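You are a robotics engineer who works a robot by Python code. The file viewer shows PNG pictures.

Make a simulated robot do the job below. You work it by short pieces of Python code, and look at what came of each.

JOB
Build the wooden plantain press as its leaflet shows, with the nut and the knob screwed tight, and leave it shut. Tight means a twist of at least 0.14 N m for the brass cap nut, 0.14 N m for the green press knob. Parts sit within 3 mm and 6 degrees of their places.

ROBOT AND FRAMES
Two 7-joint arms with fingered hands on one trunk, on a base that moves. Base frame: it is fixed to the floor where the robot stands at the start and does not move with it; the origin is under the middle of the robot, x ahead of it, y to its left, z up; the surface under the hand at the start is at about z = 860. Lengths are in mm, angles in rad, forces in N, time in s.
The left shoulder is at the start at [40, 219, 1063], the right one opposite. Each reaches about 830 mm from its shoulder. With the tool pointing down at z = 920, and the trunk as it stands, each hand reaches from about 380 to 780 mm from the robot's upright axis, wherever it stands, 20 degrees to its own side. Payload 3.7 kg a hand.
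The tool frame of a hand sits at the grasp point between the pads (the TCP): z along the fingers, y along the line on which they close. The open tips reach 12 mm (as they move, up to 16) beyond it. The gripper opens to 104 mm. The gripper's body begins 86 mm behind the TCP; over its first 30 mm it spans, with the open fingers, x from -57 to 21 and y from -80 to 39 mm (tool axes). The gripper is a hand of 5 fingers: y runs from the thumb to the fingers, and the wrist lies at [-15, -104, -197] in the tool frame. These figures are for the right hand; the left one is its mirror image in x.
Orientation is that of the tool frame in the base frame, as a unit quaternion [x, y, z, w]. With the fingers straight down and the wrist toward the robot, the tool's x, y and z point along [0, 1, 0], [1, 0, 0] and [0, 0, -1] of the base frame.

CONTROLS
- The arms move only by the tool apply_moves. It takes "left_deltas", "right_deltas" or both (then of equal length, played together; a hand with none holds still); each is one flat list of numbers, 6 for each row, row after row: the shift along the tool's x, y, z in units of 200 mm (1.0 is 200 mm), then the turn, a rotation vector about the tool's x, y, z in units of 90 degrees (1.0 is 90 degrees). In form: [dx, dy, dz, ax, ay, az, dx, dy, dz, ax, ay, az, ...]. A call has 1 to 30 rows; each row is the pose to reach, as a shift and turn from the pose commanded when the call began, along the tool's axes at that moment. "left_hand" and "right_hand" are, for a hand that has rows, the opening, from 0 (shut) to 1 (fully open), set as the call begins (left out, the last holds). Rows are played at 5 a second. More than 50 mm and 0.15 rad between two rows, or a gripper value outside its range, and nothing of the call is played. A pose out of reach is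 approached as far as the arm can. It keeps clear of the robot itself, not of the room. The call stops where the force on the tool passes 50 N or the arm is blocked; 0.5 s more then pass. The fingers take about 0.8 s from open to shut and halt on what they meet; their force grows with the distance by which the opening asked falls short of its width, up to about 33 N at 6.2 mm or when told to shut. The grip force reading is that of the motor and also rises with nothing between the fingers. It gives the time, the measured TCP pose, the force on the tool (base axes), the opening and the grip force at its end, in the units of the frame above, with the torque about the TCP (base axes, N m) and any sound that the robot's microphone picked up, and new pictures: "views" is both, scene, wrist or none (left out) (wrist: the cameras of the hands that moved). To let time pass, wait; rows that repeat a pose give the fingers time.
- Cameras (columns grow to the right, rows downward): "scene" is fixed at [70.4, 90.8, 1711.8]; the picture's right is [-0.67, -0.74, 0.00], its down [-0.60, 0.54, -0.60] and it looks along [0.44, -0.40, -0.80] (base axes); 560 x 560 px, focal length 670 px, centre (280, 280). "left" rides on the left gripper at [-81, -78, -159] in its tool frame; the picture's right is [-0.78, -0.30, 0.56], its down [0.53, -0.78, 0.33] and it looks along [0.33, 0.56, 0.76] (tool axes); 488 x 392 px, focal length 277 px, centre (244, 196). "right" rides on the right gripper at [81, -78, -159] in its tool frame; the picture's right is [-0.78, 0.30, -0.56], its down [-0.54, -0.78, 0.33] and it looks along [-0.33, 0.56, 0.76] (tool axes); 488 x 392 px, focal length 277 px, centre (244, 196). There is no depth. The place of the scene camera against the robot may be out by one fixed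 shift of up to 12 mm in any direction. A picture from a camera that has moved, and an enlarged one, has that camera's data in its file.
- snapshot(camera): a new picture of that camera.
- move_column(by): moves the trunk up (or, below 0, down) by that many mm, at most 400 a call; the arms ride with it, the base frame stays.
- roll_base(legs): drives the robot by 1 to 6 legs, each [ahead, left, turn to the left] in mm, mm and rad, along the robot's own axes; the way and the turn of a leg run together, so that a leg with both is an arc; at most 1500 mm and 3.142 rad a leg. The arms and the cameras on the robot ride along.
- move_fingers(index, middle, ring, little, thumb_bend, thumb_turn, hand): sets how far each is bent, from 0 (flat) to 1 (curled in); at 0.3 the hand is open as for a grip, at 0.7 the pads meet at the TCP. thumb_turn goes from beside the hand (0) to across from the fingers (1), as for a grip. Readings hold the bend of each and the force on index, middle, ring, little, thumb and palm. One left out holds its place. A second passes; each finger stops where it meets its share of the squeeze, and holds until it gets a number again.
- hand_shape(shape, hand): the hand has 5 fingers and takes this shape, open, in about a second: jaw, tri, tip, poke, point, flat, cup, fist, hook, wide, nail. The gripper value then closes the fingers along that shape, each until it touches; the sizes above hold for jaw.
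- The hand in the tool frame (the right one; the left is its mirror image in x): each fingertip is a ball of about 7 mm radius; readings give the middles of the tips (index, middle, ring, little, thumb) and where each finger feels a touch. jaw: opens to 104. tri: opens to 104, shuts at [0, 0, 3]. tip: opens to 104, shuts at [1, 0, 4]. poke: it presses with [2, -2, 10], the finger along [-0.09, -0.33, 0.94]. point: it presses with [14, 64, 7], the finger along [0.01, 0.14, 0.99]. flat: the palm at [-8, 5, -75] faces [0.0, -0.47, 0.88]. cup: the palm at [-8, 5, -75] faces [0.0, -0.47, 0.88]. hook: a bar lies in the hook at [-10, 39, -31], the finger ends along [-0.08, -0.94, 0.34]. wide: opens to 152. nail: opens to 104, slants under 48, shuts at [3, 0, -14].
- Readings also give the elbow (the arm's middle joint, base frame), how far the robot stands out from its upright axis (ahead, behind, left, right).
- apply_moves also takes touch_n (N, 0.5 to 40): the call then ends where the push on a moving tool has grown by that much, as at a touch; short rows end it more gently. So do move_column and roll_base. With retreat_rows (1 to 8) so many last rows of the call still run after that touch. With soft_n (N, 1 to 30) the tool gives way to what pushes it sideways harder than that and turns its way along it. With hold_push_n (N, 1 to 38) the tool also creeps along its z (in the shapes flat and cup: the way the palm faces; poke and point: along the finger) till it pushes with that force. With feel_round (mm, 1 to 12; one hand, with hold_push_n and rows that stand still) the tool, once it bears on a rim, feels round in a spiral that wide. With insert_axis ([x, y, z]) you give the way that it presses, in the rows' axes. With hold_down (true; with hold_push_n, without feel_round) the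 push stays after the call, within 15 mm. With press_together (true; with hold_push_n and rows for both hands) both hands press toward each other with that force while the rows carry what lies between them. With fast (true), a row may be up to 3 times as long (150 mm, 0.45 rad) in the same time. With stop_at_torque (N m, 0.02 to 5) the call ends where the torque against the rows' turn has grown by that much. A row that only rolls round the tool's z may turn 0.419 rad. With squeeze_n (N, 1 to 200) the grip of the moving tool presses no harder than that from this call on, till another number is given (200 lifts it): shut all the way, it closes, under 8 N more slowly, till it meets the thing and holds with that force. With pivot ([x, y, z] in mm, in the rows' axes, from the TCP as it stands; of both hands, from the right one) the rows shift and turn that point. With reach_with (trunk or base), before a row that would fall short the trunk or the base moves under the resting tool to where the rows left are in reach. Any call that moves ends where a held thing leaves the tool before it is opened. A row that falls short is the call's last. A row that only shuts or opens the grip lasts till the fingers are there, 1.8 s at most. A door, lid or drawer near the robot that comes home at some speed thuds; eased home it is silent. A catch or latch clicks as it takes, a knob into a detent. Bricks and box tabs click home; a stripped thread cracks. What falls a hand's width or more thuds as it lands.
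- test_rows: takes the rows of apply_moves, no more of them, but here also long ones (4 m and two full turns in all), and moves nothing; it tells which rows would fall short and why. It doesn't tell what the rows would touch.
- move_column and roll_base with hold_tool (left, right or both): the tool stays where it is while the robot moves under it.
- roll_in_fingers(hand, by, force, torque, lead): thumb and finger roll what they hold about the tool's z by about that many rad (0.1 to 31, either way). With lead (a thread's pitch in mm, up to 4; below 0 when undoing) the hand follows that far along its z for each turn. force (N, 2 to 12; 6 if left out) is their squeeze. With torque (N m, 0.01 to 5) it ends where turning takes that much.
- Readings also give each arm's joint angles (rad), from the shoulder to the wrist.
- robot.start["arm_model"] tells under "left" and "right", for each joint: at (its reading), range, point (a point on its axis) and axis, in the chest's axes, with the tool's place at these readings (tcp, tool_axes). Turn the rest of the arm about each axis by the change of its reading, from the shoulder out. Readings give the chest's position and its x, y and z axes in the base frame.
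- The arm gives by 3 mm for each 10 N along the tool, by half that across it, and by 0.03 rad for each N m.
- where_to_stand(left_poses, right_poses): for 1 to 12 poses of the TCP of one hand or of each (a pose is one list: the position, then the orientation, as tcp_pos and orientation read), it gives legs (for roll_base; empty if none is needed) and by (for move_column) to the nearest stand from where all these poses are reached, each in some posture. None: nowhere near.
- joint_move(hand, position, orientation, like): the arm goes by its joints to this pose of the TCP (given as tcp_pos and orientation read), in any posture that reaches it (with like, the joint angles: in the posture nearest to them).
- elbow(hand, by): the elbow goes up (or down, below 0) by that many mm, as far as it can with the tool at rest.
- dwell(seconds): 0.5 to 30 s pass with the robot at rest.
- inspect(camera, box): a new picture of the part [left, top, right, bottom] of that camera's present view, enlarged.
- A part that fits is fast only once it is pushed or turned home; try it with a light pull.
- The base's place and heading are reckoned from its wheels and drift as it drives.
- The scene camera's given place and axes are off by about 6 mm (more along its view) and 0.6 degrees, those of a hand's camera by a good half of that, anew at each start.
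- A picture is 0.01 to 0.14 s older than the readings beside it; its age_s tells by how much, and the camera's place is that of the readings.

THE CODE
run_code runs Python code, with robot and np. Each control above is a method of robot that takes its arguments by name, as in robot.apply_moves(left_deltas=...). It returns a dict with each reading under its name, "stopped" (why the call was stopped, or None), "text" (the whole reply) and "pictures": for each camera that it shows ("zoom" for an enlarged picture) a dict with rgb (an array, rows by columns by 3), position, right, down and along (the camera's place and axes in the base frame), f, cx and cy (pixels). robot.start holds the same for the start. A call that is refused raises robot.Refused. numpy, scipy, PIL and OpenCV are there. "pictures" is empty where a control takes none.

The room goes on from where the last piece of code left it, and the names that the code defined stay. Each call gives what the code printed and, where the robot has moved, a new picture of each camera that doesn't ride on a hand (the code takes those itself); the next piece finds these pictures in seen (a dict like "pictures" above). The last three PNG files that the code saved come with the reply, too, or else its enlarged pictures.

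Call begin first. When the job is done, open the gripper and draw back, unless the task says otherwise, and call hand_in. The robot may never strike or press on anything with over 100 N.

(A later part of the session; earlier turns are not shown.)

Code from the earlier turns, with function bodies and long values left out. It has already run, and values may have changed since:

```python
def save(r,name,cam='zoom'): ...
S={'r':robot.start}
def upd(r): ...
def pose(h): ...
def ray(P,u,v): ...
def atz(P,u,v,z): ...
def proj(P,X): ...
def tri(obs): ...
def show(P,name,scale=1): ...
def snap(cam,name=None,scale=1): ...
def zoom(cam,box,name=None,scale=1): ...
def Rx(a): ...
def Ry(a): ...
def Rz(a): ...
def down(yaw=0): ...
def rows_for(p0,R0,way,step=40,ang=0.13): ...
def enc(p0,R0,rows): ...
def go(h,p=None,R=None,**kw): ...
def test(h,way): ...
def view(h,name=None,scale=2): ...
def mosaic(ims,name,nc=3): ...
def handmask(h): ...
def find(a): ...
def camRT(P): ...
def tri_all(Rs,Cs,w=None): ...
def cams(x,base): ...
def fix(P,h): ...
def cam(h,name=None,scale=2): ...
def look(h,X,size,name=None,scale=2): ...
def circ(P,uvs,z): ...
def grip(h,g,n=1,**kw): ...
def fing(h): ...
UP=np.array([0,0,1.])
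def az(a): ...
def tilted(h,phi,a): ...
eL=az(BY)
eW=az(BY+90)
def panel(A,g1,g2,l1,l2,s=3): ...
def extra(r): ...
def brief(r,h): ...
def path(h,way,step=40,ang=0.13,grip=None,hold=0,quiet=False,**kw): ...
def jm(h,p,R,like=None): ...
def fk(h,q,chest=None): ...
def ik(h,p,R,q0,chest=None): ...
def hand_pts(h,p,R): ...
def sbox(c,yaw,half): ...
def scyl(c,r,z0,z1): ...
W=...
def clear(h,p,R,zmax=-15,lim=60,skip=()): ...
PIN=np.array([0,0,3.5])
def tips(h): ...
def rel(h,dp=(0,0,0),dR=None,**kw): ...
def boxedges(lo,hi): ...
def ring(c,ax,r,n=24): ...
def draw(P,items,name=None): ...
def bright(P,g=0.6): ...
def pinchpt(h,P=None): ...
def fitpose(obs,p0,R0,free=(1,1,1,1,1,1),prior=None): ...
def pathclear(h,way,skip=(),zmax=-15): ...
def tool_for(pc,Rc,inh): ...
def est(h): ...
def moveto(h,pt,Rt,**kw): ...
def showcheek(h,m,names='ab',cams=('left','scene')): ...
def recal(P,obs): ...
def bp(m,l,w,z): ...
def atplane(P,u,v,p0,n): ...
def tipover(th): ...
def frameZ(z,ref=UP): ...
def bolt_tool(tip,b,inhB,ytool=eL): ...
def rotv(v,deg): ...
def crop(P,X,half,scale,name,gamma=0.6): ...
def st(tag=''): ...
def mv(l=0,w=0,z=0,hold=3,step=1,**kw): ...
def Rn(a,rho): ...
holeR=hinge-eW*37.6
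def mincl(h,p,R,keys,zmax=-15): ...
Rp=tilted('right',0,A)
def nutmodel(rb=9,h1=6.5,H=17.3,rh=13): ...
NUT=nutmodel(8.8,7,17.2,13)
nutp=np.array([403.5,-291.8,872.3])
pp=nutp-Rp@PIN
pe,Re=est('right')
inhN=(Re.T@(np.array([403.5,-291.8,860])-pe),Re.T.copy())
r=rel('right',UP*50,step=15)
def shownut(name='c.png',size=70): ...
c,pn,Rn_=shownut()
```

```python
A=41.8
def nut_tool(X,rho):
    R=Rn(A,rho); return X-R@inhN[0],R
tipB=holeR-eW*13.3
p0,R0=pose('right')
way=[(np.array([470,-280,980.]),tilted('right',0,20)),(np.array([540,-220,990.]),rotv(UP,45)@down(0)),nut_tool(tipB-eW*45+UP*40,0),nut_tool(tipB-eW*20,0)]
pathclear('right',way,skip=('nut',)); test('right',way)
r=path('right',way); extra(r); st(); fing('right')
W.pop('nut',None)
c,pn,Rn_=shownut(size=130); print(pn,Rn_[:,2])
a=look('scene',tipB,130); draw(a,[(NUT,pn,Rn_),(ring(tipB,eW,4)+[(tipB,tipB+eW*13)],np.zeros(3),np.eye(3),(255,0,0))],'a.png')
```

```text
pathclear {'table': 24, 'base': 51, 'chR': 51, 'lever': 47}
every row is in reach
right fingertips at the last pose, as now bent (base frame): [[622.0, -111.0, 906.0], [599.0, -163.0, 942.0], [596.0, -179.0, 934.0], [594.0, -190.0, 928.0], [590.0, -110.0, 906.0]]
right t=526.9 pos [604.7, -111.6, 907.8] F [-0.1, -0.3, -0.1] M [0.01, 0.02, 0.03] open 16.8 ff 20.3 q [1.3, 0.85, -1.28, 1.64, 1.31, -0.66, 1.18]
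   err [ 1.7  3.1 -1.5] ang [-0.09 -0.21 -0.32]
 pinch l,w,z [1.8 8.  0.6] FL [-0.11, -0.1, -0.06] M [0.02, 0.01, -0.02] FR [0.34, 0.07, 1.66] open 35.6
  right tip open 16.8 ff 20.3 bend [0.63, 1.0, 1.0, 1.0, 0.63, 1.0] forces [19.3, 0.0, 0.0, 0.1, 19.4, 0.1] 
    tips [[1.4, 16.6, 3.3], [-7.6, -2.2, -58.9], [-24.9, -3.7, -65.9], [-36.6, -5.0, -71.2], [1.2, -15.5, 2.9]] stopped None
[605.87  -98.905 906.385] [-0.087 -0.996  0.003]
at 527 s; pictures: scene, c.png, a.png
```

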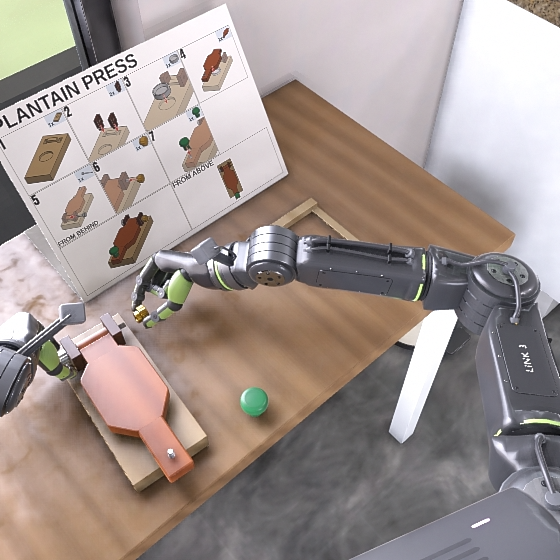

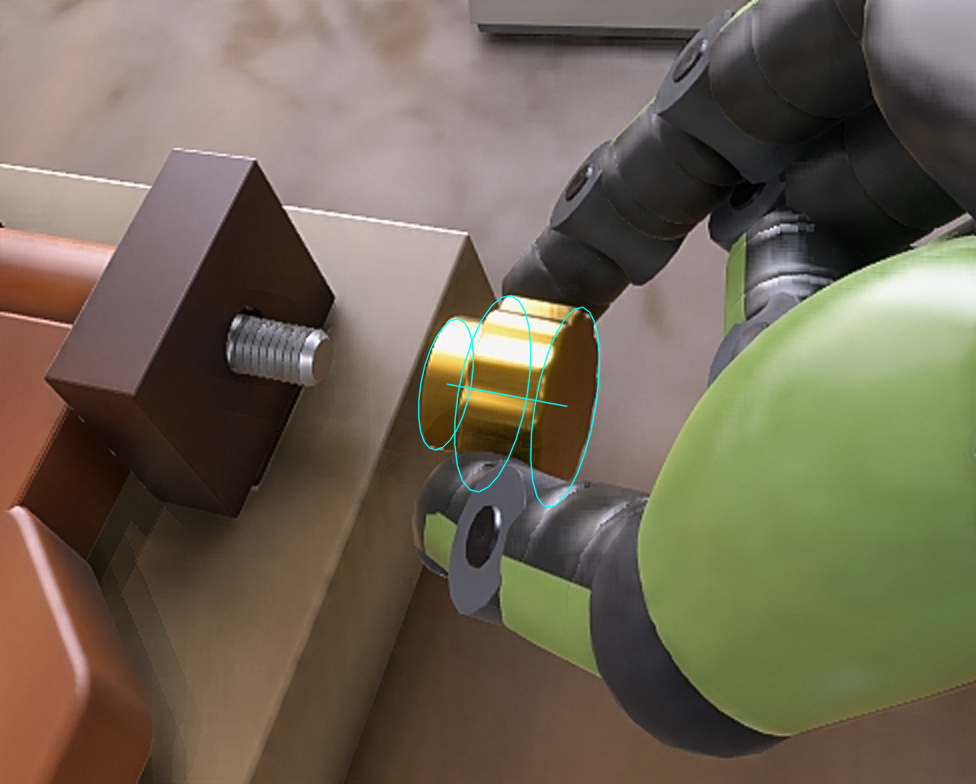

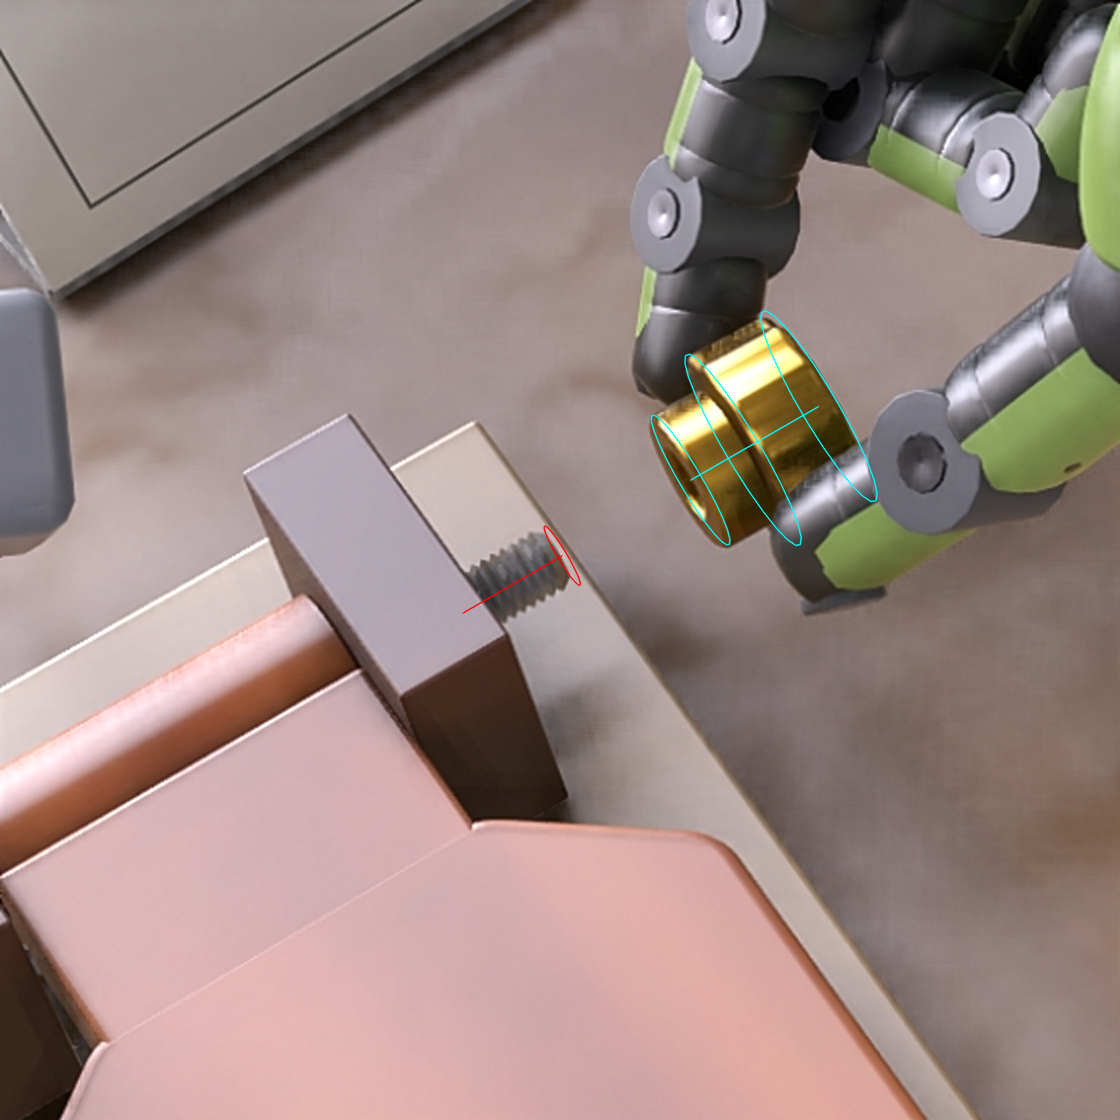

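```python
grip('left',0.11,4); st()
tipB=holeR-eW*13.0
way=[nut_tool(tipB-eW*15,-33)]
r=path('right',way,ang=0.1)
r=moveto('right',*nut_tool(tipB-eW*5,-33),step=3)
def both(size=70):
    pe,Re=est('right'); pn=pe+Re@inhN[0]; Rn_=Re@inhN[1]
    it=[(NUT,pn,Rn_),(ring(tipB,eW,4)+[(tipB,tipB+eW*13)],np.zeros(3),np.eye(3),(255,0,0))]
    c=look('right',tipB,size); draw(c,it,'c.png'); a=look('scene',tipB,115); draw(a,it,'a.png')
    d=pn-tipB; print('nut face l,w,z',np.round([d@eL,d@eW,d[2]],2),'axis tilt l,z',np.round(np.degrees([-Rn_[:,2]@eL,-Rn_[2,2]]),2))
    return c,a,pn,Rn_
c,a,pn,Rn_=both()
b=look('left',tipB,70,'b.png')
```

```text
left tip open 17.3 ff 30.2 bend [0.64, 1.0, 1.0, 1.0, 0.63, 1.0] forces [28.7, 0.1, 0.1, 0.0, 29.4, 0.0] 
    tips [[-1.5, 15.1, 2.5], [8.6, -3.4, -56.3], [24.8, -7.0, -64.3], [35.5, -7.0, -70.2], [-0.1, -15.5, 1.3]] stopped None
 pinch l,w,z [1.8 8.2 0.7] FL [-0.13, 0.03, -0.02] M [-0.02, 0.0, 0.01] FR [-0.28, -0.04, -0.54] open 17.3
right t=530.3 pos [603.1, -110.6, 909.4] F [-0.6, 0.6, -0.6] M [-0.01, 0.01, -0.04] open 16.8 ff 20.2 q [0.87, 0.85, -0.97, 1.8, 0.4, -0.33, 1.43]
   err [ 0.3 -1.2  0.4] ang [ 0.1  -0.19  0.08]
right t=531.8 pos [603.9, -99.6, 907.9] F [0.6, -0.4, -0.1] M [-0.01, 0.0, -0.05] open 16.8 ff 20.2 q [0.86, 0.82, -0.96, 1.8, 0.38, -0.36, 1.43]
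   err [ 0.1 -0.3 -1.3] ang [ 0.14 -0.1  -0.07]
nut face l,w,z [ 0.38 -5.61 -0.71] axis tilt l,z [0.07 0.12]
at 532 s; pictures: scene, c.png, a.png, b.png
```

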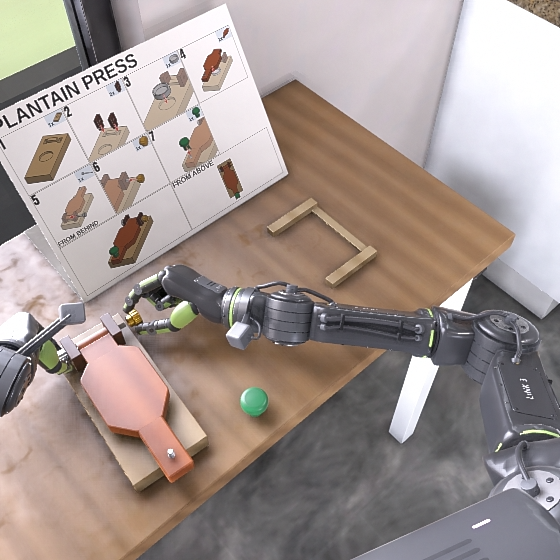

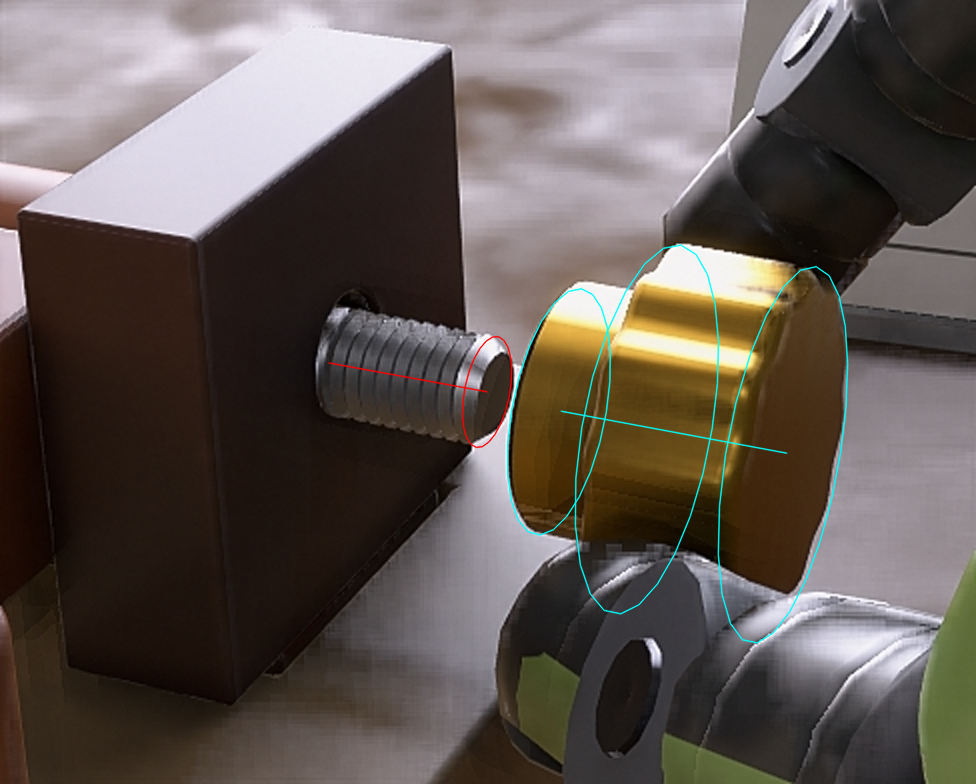

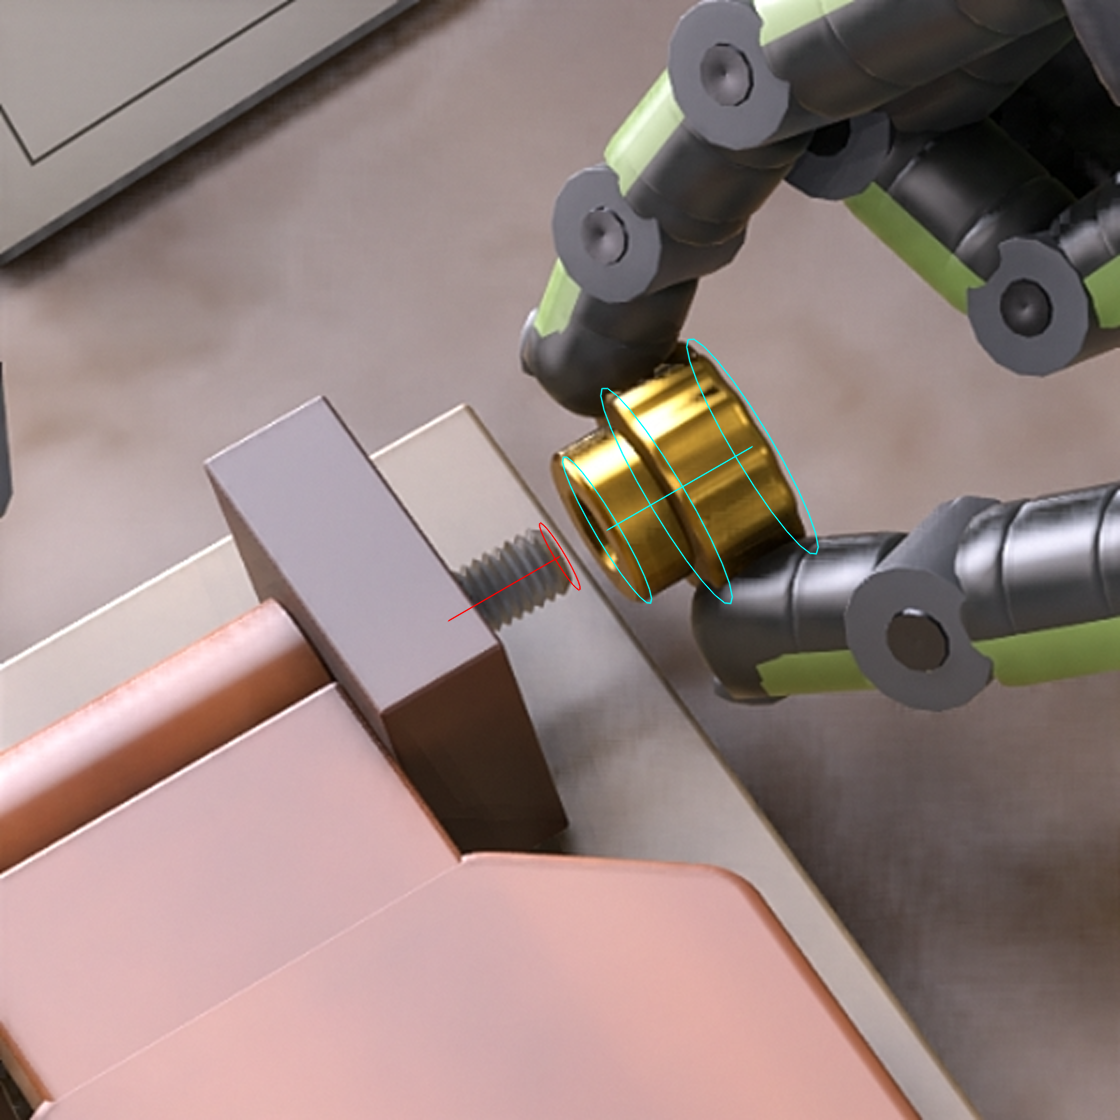

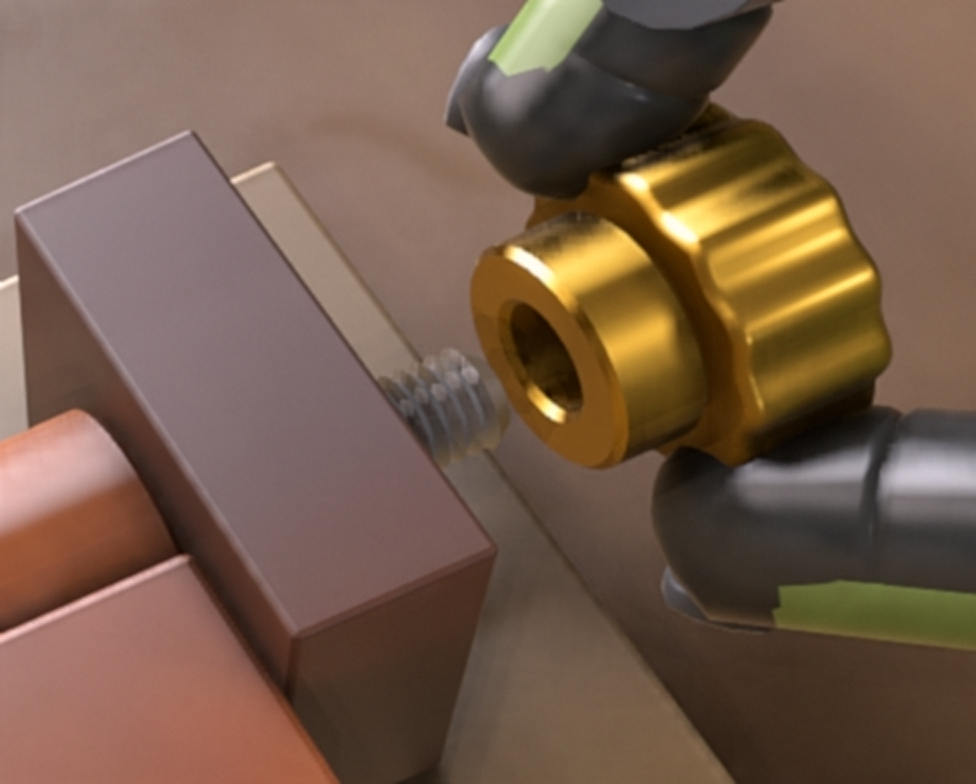

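```python
def sr(tag=''):
    r=S['r']; p,R=pose('right'); d=p+R@inhN[0]-tipB
    print(tag,'nut l,w,z',np.round([d@eL,d@eW,d[2]],1),'FR',r.get('right_mean force'),'MR',r['right_moment'],'FL',r.get('left_mean force'),'ML',r['left_moment'],'open',r['right_opening'])
def mr(l=0,w=0,z=0,hold=3,step=1,**kw):
    p0,R0=pose('right'); d=eL*l+eW*w+UP*z
    rows=rows_for(p0,R0,[(p0+d,R0)],step,0.1); rows+=[rows[-1]]*hold
    r=upd(robot.apply_moves(right_deltas=enc(p0,R0,rows),**kw)); extra(r); sr('mr %s'%((l,w,z),)); return r
mr(-0.8,3.0,0.9,step=1.5)
c,a,pn,Rn_=both(45)
b=look('left',tipB,45,'b.png')
```

```text
mr (-0.8, 3.0, 0.9) nut l,w,z [ 0.1 -1.   0.9] FR [-0.08, 0.13, -0.55] MR [-0.02, 0.0, 0.04] FL [-0.4, -0.08, 0.09] ML [-0.03, 0.04, 0.0] open 16.8
nut face l,w,z [ 0.06 -1.4   0.94] axis tilt l,z [0.02 0.11]
at 533 s; pictures: scene, c.png, a.png, b.png
```

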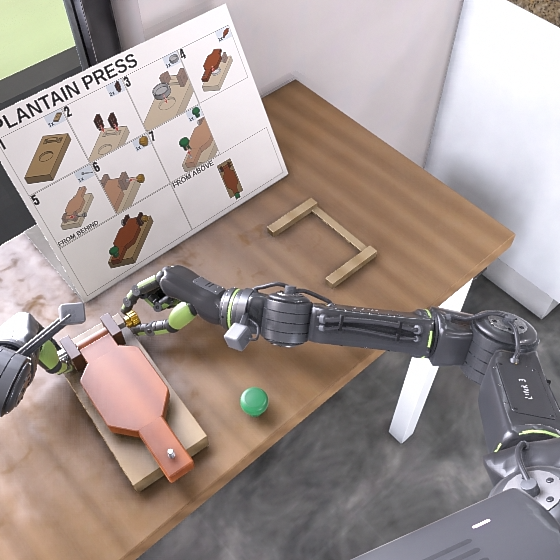

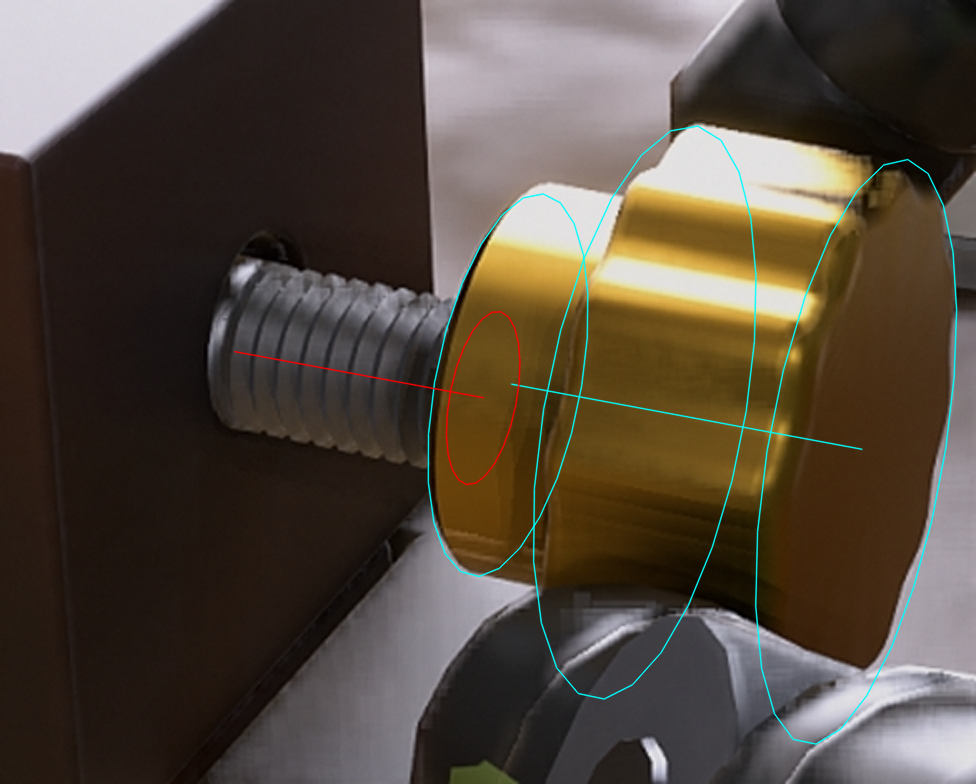

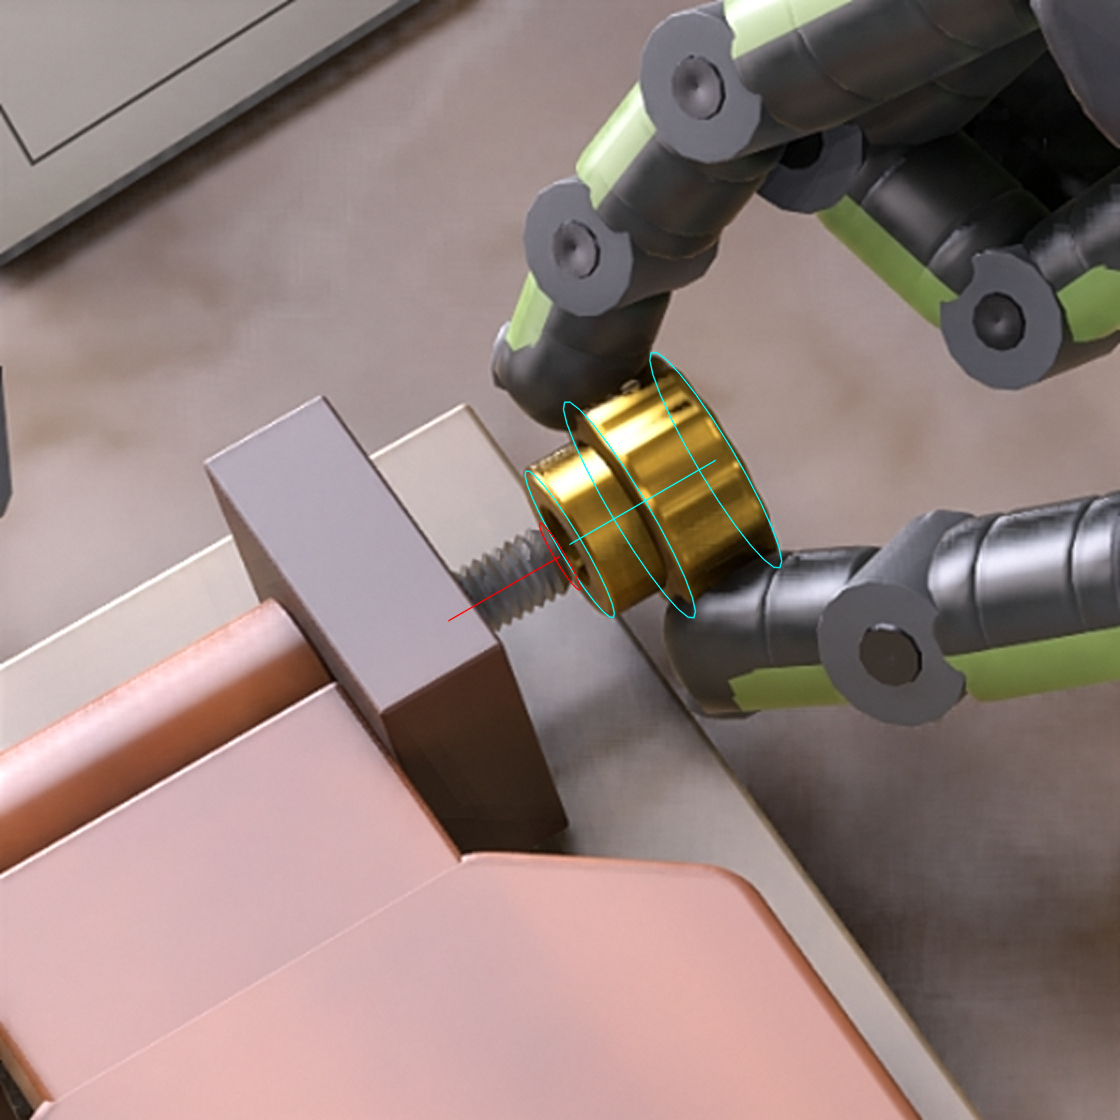

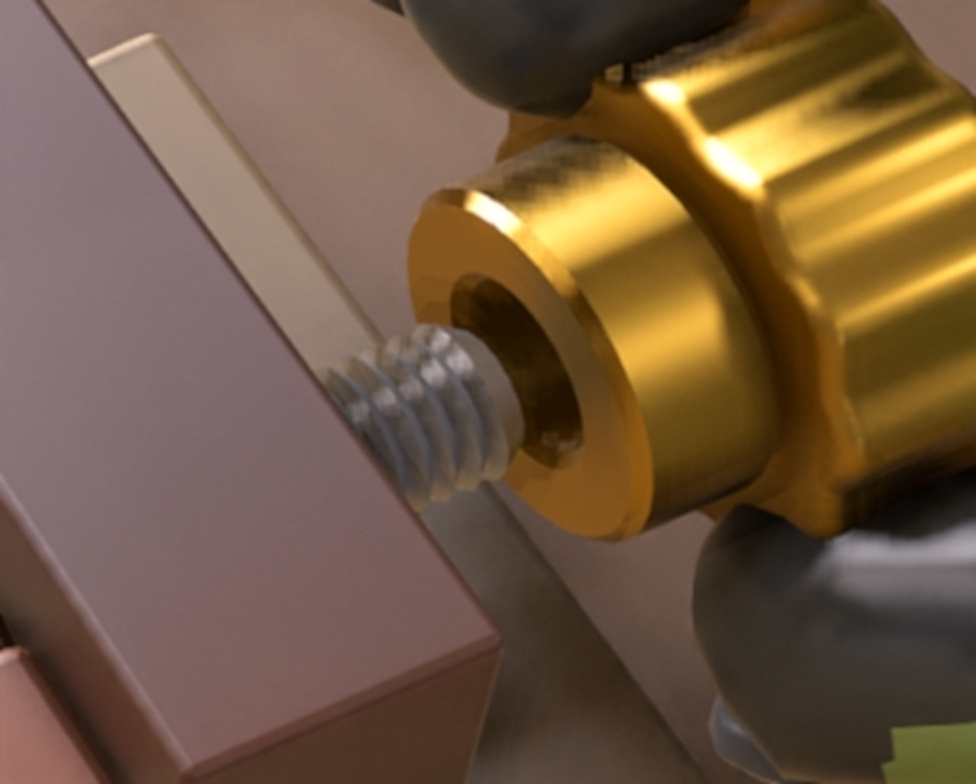

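```python
mr(-0.4,0.5,-0.6)
for i in range(12):
    r=mr(0,1.0,0)
    if r['right_mean force'][1]<-2.5: break
c,a,pn,Rn_=both(45)
b=look('left',tipB,45,'b.png')
```

```text
mr (-0.4, 0.5, -0.6) nut l,w,z [ 0.5 -2.   0.1] FR [-0.04, 0.08, -0.65] MR [-0.02, 0.02, 0.0] FL [-0.69, 0.12, -0.1] ML [0.01, 0.0, -0.01] open 16.8
mr (0, 1.0, 0) nut l,w,z [-0.2 -0.9  0.8] FR [0.06, 0.24, -0.43] MR [0.02, 0.01, 0.02] FL [-0.49, 0.12, -0.39] ML [0.01, 0.0, -0.01] open 16.8
mr (0, 1.0, 0) nut l,w,z [-0.1  0.7 -0.1] FR [0.08, -0.21, -0.53] MR [0.01, 0.01, -0.02] FL [-0.64, 0.24, -0.02] ML [-0.03, 0.02, -0.03] open 16.8
mr (0, 1.0, 0) nut l,w,z [-0.2  1.   0.2] FR [0.4, -0.84, -0.58] MR [0.01, -0.04, -0.04] FL [-0.61, 0.19, 0.06] ML [0.06, 0.0, 0.05] open 16.8
mr (0, 1.0, 0) nut l,w,z [-0.9  4.6  1.1] FR [0.06, 0.17, -0.75] MR [0.02, 0.02, 0.02] FL [-0.73, 0.45, 0.34] ML [0.02, 0.01, 0.04] open 16.8
mr (0, 1.0, 0) nut l,w,z [-1.3  5.1  0.9] FR [0.42, -0.44, -0.24] MR [0.03, -0.01, 0.01] FL [-0.62, 0.75, 0.14] ML [0.04, 0.03, 0.07] open 16.8
mr (0, 1.0, 0) nut l,w,z [-0.7  3.8 -0.8] FR [0.53, -0.15, 0.28] MR [0.02, 0.01, -0.01] FL [-1.93, 0.08, 0.12] ML [0.0, -0.01, 0.02] open 16.9
mr (0, 1.0, 0) nut l,w,z [-1.   5.4  1. ] FR [1.21, -0.2, -1.02] MR [0.01, 0.01, -0.01] FL [-1.69, -0.41, -0.1] ML [0.03, -0.02, 0.03] open 16.9
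mr (0, 1.0, 0) nut l,w,z [-0.5  5.6  0.4] FR [1.6, -0.41, -0.43] MR [0.02, 0.03, -0.03] FL [-1.21, 0.36, 0.09] ML [-0.01, 0.03, 0.01] open 16.9
mr (0, 1.0, 0) nut l,w,z [-0.5  5.9  0.8] FR [1.92, -1.06, -1.12] MR [0.02, -0.01, -0.05] FL [-1.55, 0.4, -0.35] ML [0.0, -0.02, 0.04] open 16.9
mr (0, 1.0, 0) nut l,w,z [-0.5  6.   0.5] FR [2.15, -1.42, -0.82] MR [0.03, -0.02, -0.02] FL [-1.4, 0.59, 0.09] ML [-0.02, 0.02, -0.02] open 16.9
mr (0, 1.0, 0) nut l,w,z [-0.2  8.   0.7] FR [1.9, -3.09, -0.25] MR [0.0, 0.01, -0.07] FL [-1.69, 1.21, 0.04] ML [-0.01, 0.04, 0.0] open 16.9
nut face l,w,z [-0.96  7.44  0.44] axis tilt l,z [0.12 0.08]
at 544 s; pictures: scene, c.png, a.png, b.png
```

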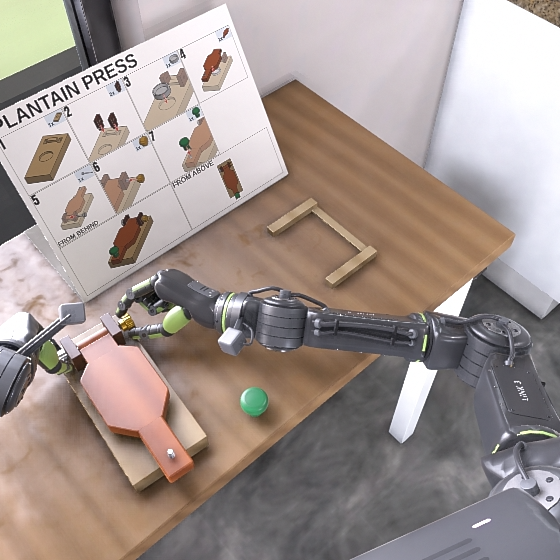

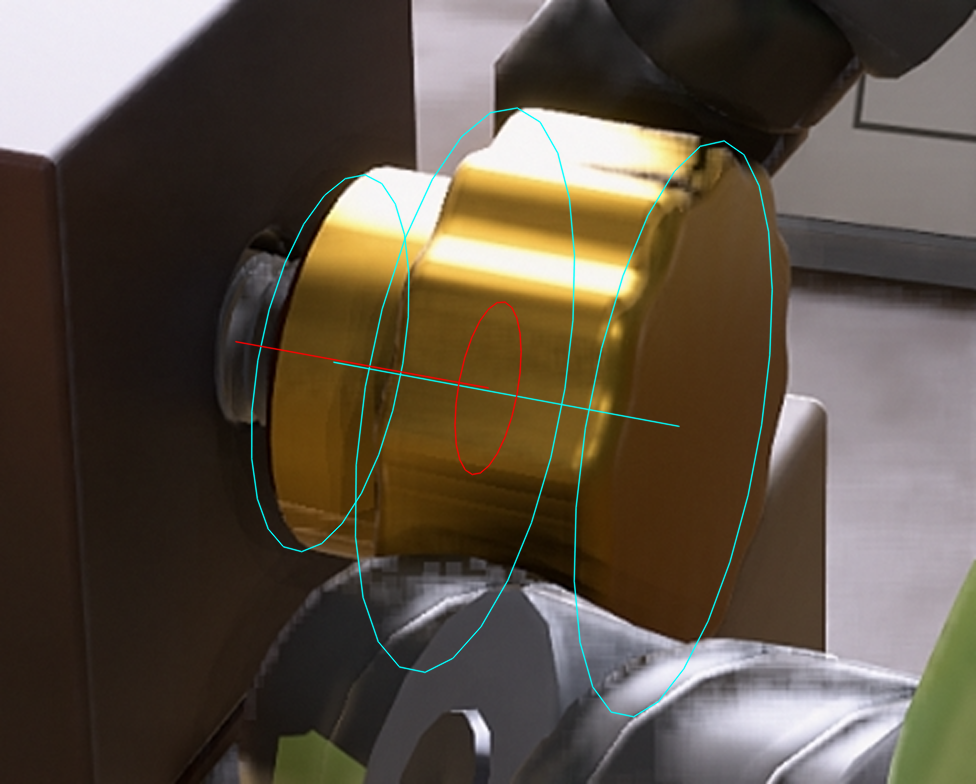

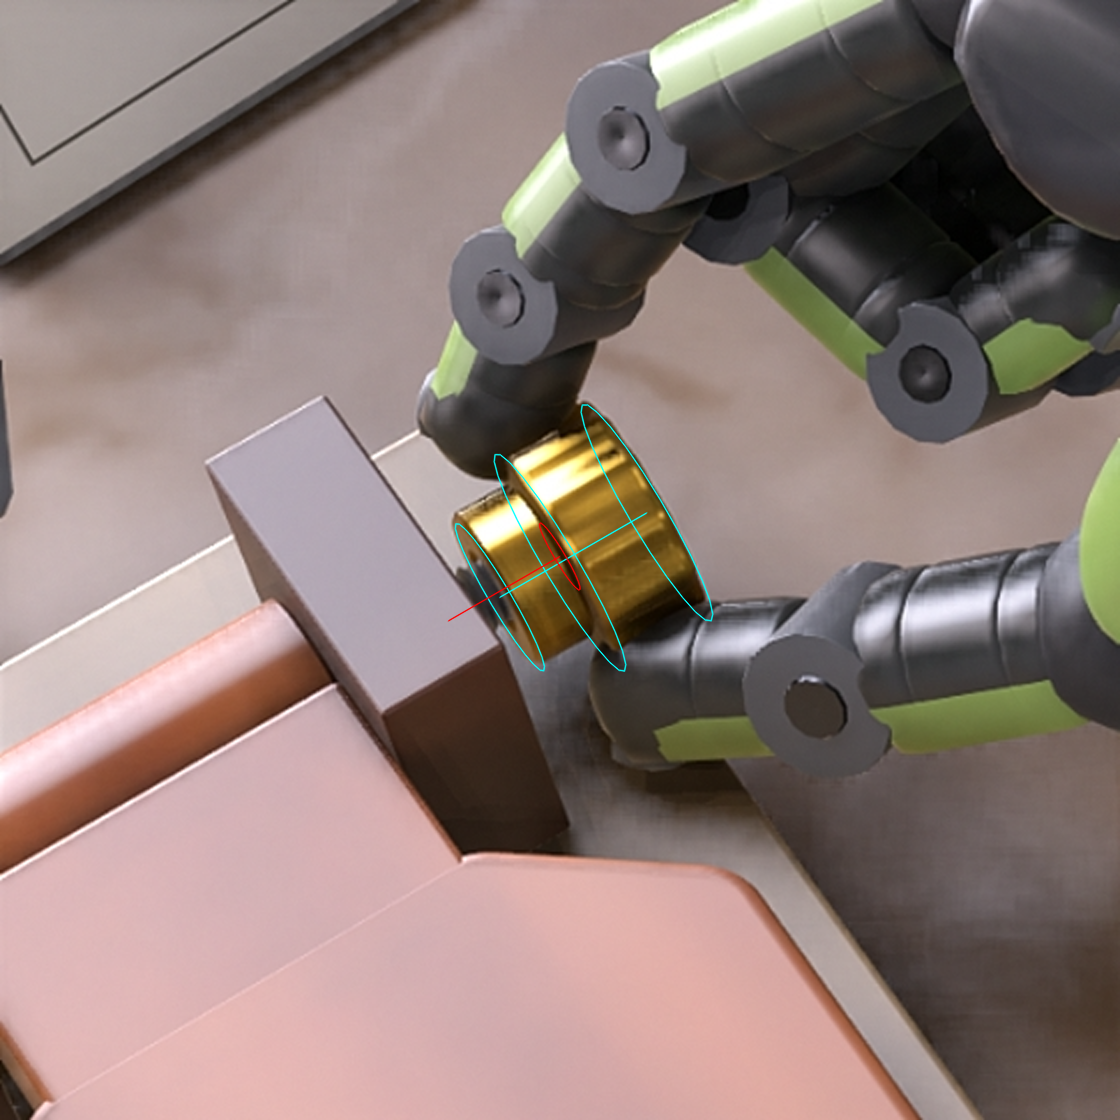

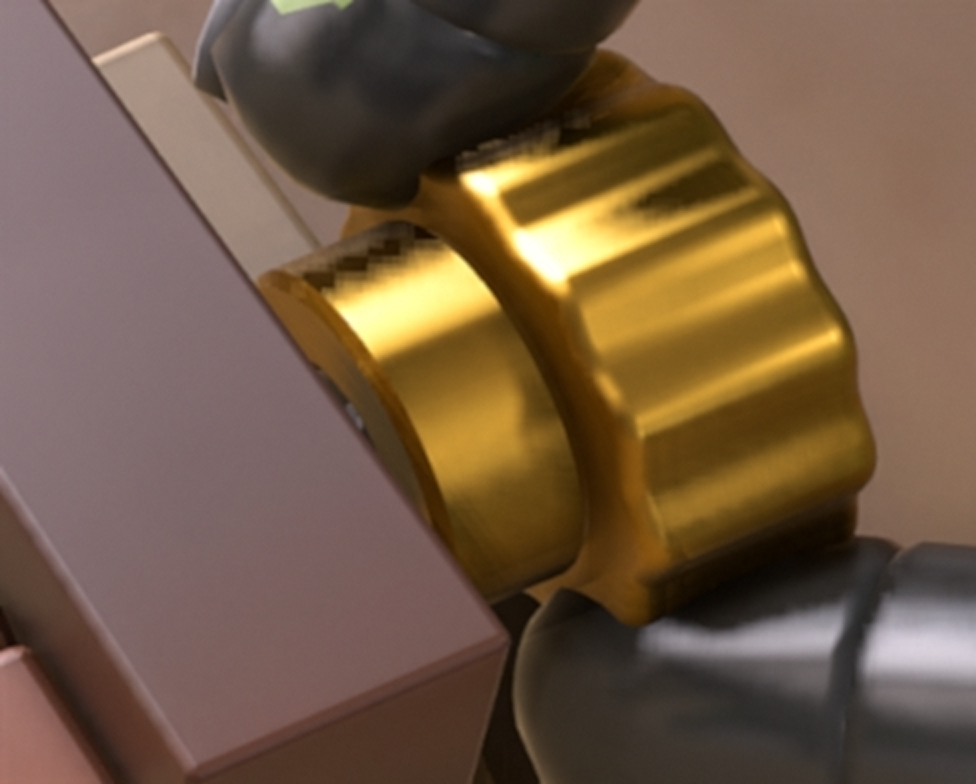

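```python
mr(1.0,0,0)
mr(0.3,0.7,0)
mr(0,0.7,0)
c,a,pn,Rn_=both(45)
```

```text
mr (1.0, 0, 0) nut l,w,z [-0.   8.3  0.8] FR [0.56, -3.2, -0.44] MR [0.04, 0.01, -0.05] FL [-1.25, 1.96, -0.16] ML [0.01, 0.02, -0.01] open 16.9
mr (0.3, 0.7, 0) nut l,w,z [-1.1  9.7 -0.4] FR [0.3, -3.7, -0.2] MR [0.0, 0.02, -0.07] FL [-1.66, 2.34, -0.01] ML [0.0, 0.01, 0.03] open 17.5
mr (0, 0.7, 0) nut l,w,z [-0.9 10.2 -0.2] FR [0.01, -3.67, -0.01] MR [0.05, 0.02, -0.05] FL [-1.66, 2.91, 0.26] ML [0.02, 0.0, 0.01] open 17.5
nut face l,w,z [-0.55  9.36 -0.04] axis tilt l,z [0.2  0.21]
at 547 s; pictures: scene, c.png, a.png
```

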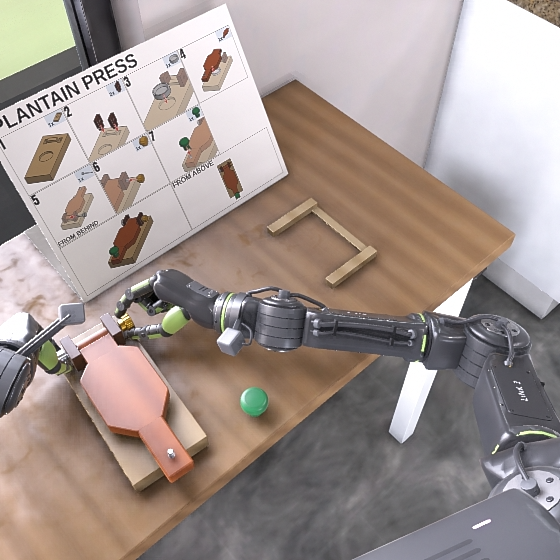

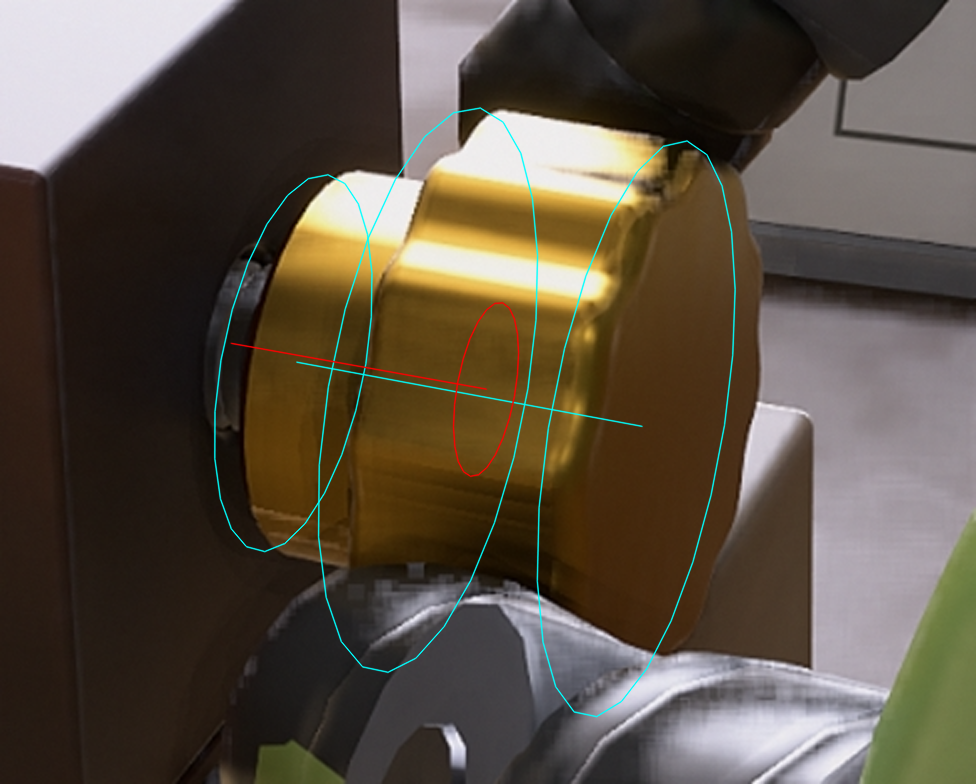

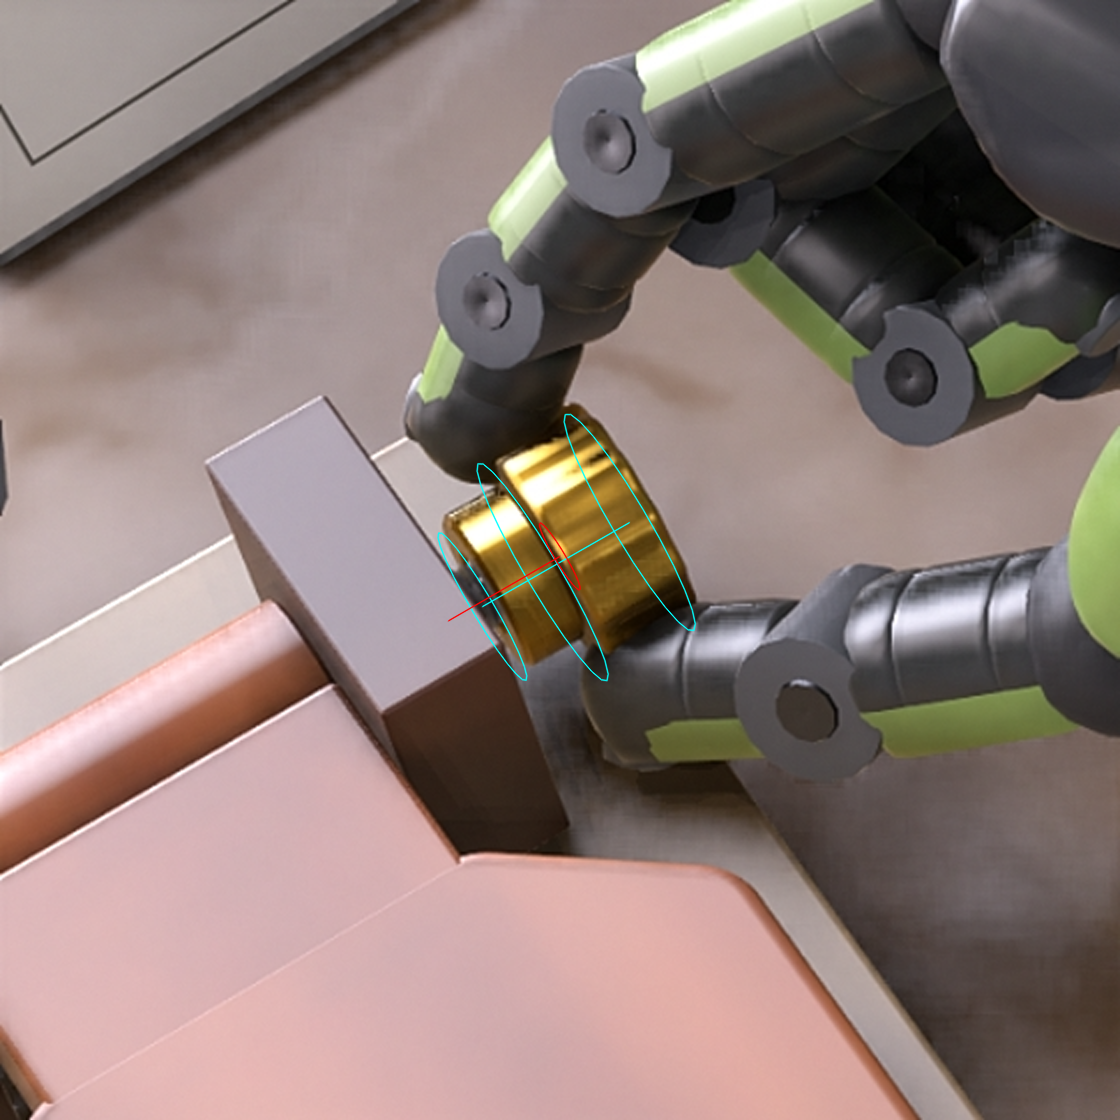

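```python
def turn(h,deg,ctool,lead=0.0,step=6,hold=3,axis=None,dw=0.0,grip=None,**kw):
    "turn about the world axis through the tool point ctool"
    axis=eW if axis is None else axis
    p0,R0=pose(h); c=p0+R0@ctool; n=max(1,int(np.ceil(abs(deg)/step))); rows=[]
    for i in range(1,n+1):
        Q=rotv(axis,deg*i/n); rows.append((c+Q@(p0-c)+axis*(lead*deg/360+dw)*i/n,Q@R0))
    rows+=[rows[-1]]*hold
    a={h+'_deltas':enc(p0,R0,rows)}
    if grip is not None: a[h+'_hand']=float(grip)
    r=upd(robot.apply_moves(**a,**kw)); extra(r); return r
def rho(h):
    p,R=pose(h); y=R[:,1]; return np.degrees(np.arctan2(-y[2],y@eL))
cN=inhN[0]+inhN[1][:,2]*11
for d in (21,21,21):
    r=turn('right',d,cN,lead=1.25,step=3.5,stop_at_torque=0.15); sr('rho %.1f'%rho('right'))
    if r['stopped']: break
c,a,pn,Rn_=both(45)
```

```text
rho -12.2 nut l,w,z [-0.2  9.6  0.5] FR [-0.51, -2.94, -0.31] MR [-0.01, -0.05, -0.03] FL [-1.57, 3.57, 0.16] ML [0.03, 0.02, 0.0] open 17.5
rho 9.1 nut l,w,z [-0.2  9.9 -0.1] FR [-0.45, -3.87, 0.3] MR [-0.04, -0.03, -0.03] FL [-1.64, 3.81, -0.22] ML [0.02, 0.02, 0.05] open 17.5
rho 30.0 nut l,w,z [ 1.1  9.5 -0.2] FR [-0.91, -3.59, 0.3] MR [-0.02, -0.05, -0.06] FL [-1.03, 3.55, 0.09] ML [-0.01, 0.02, 0.0] open 17.5
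nut face l,w,z [ 0.79  9.9  -0.35] axis tilt l,z [-0.05 -0.35]
at 553 s; pictures: scene, c.png, a.png
```

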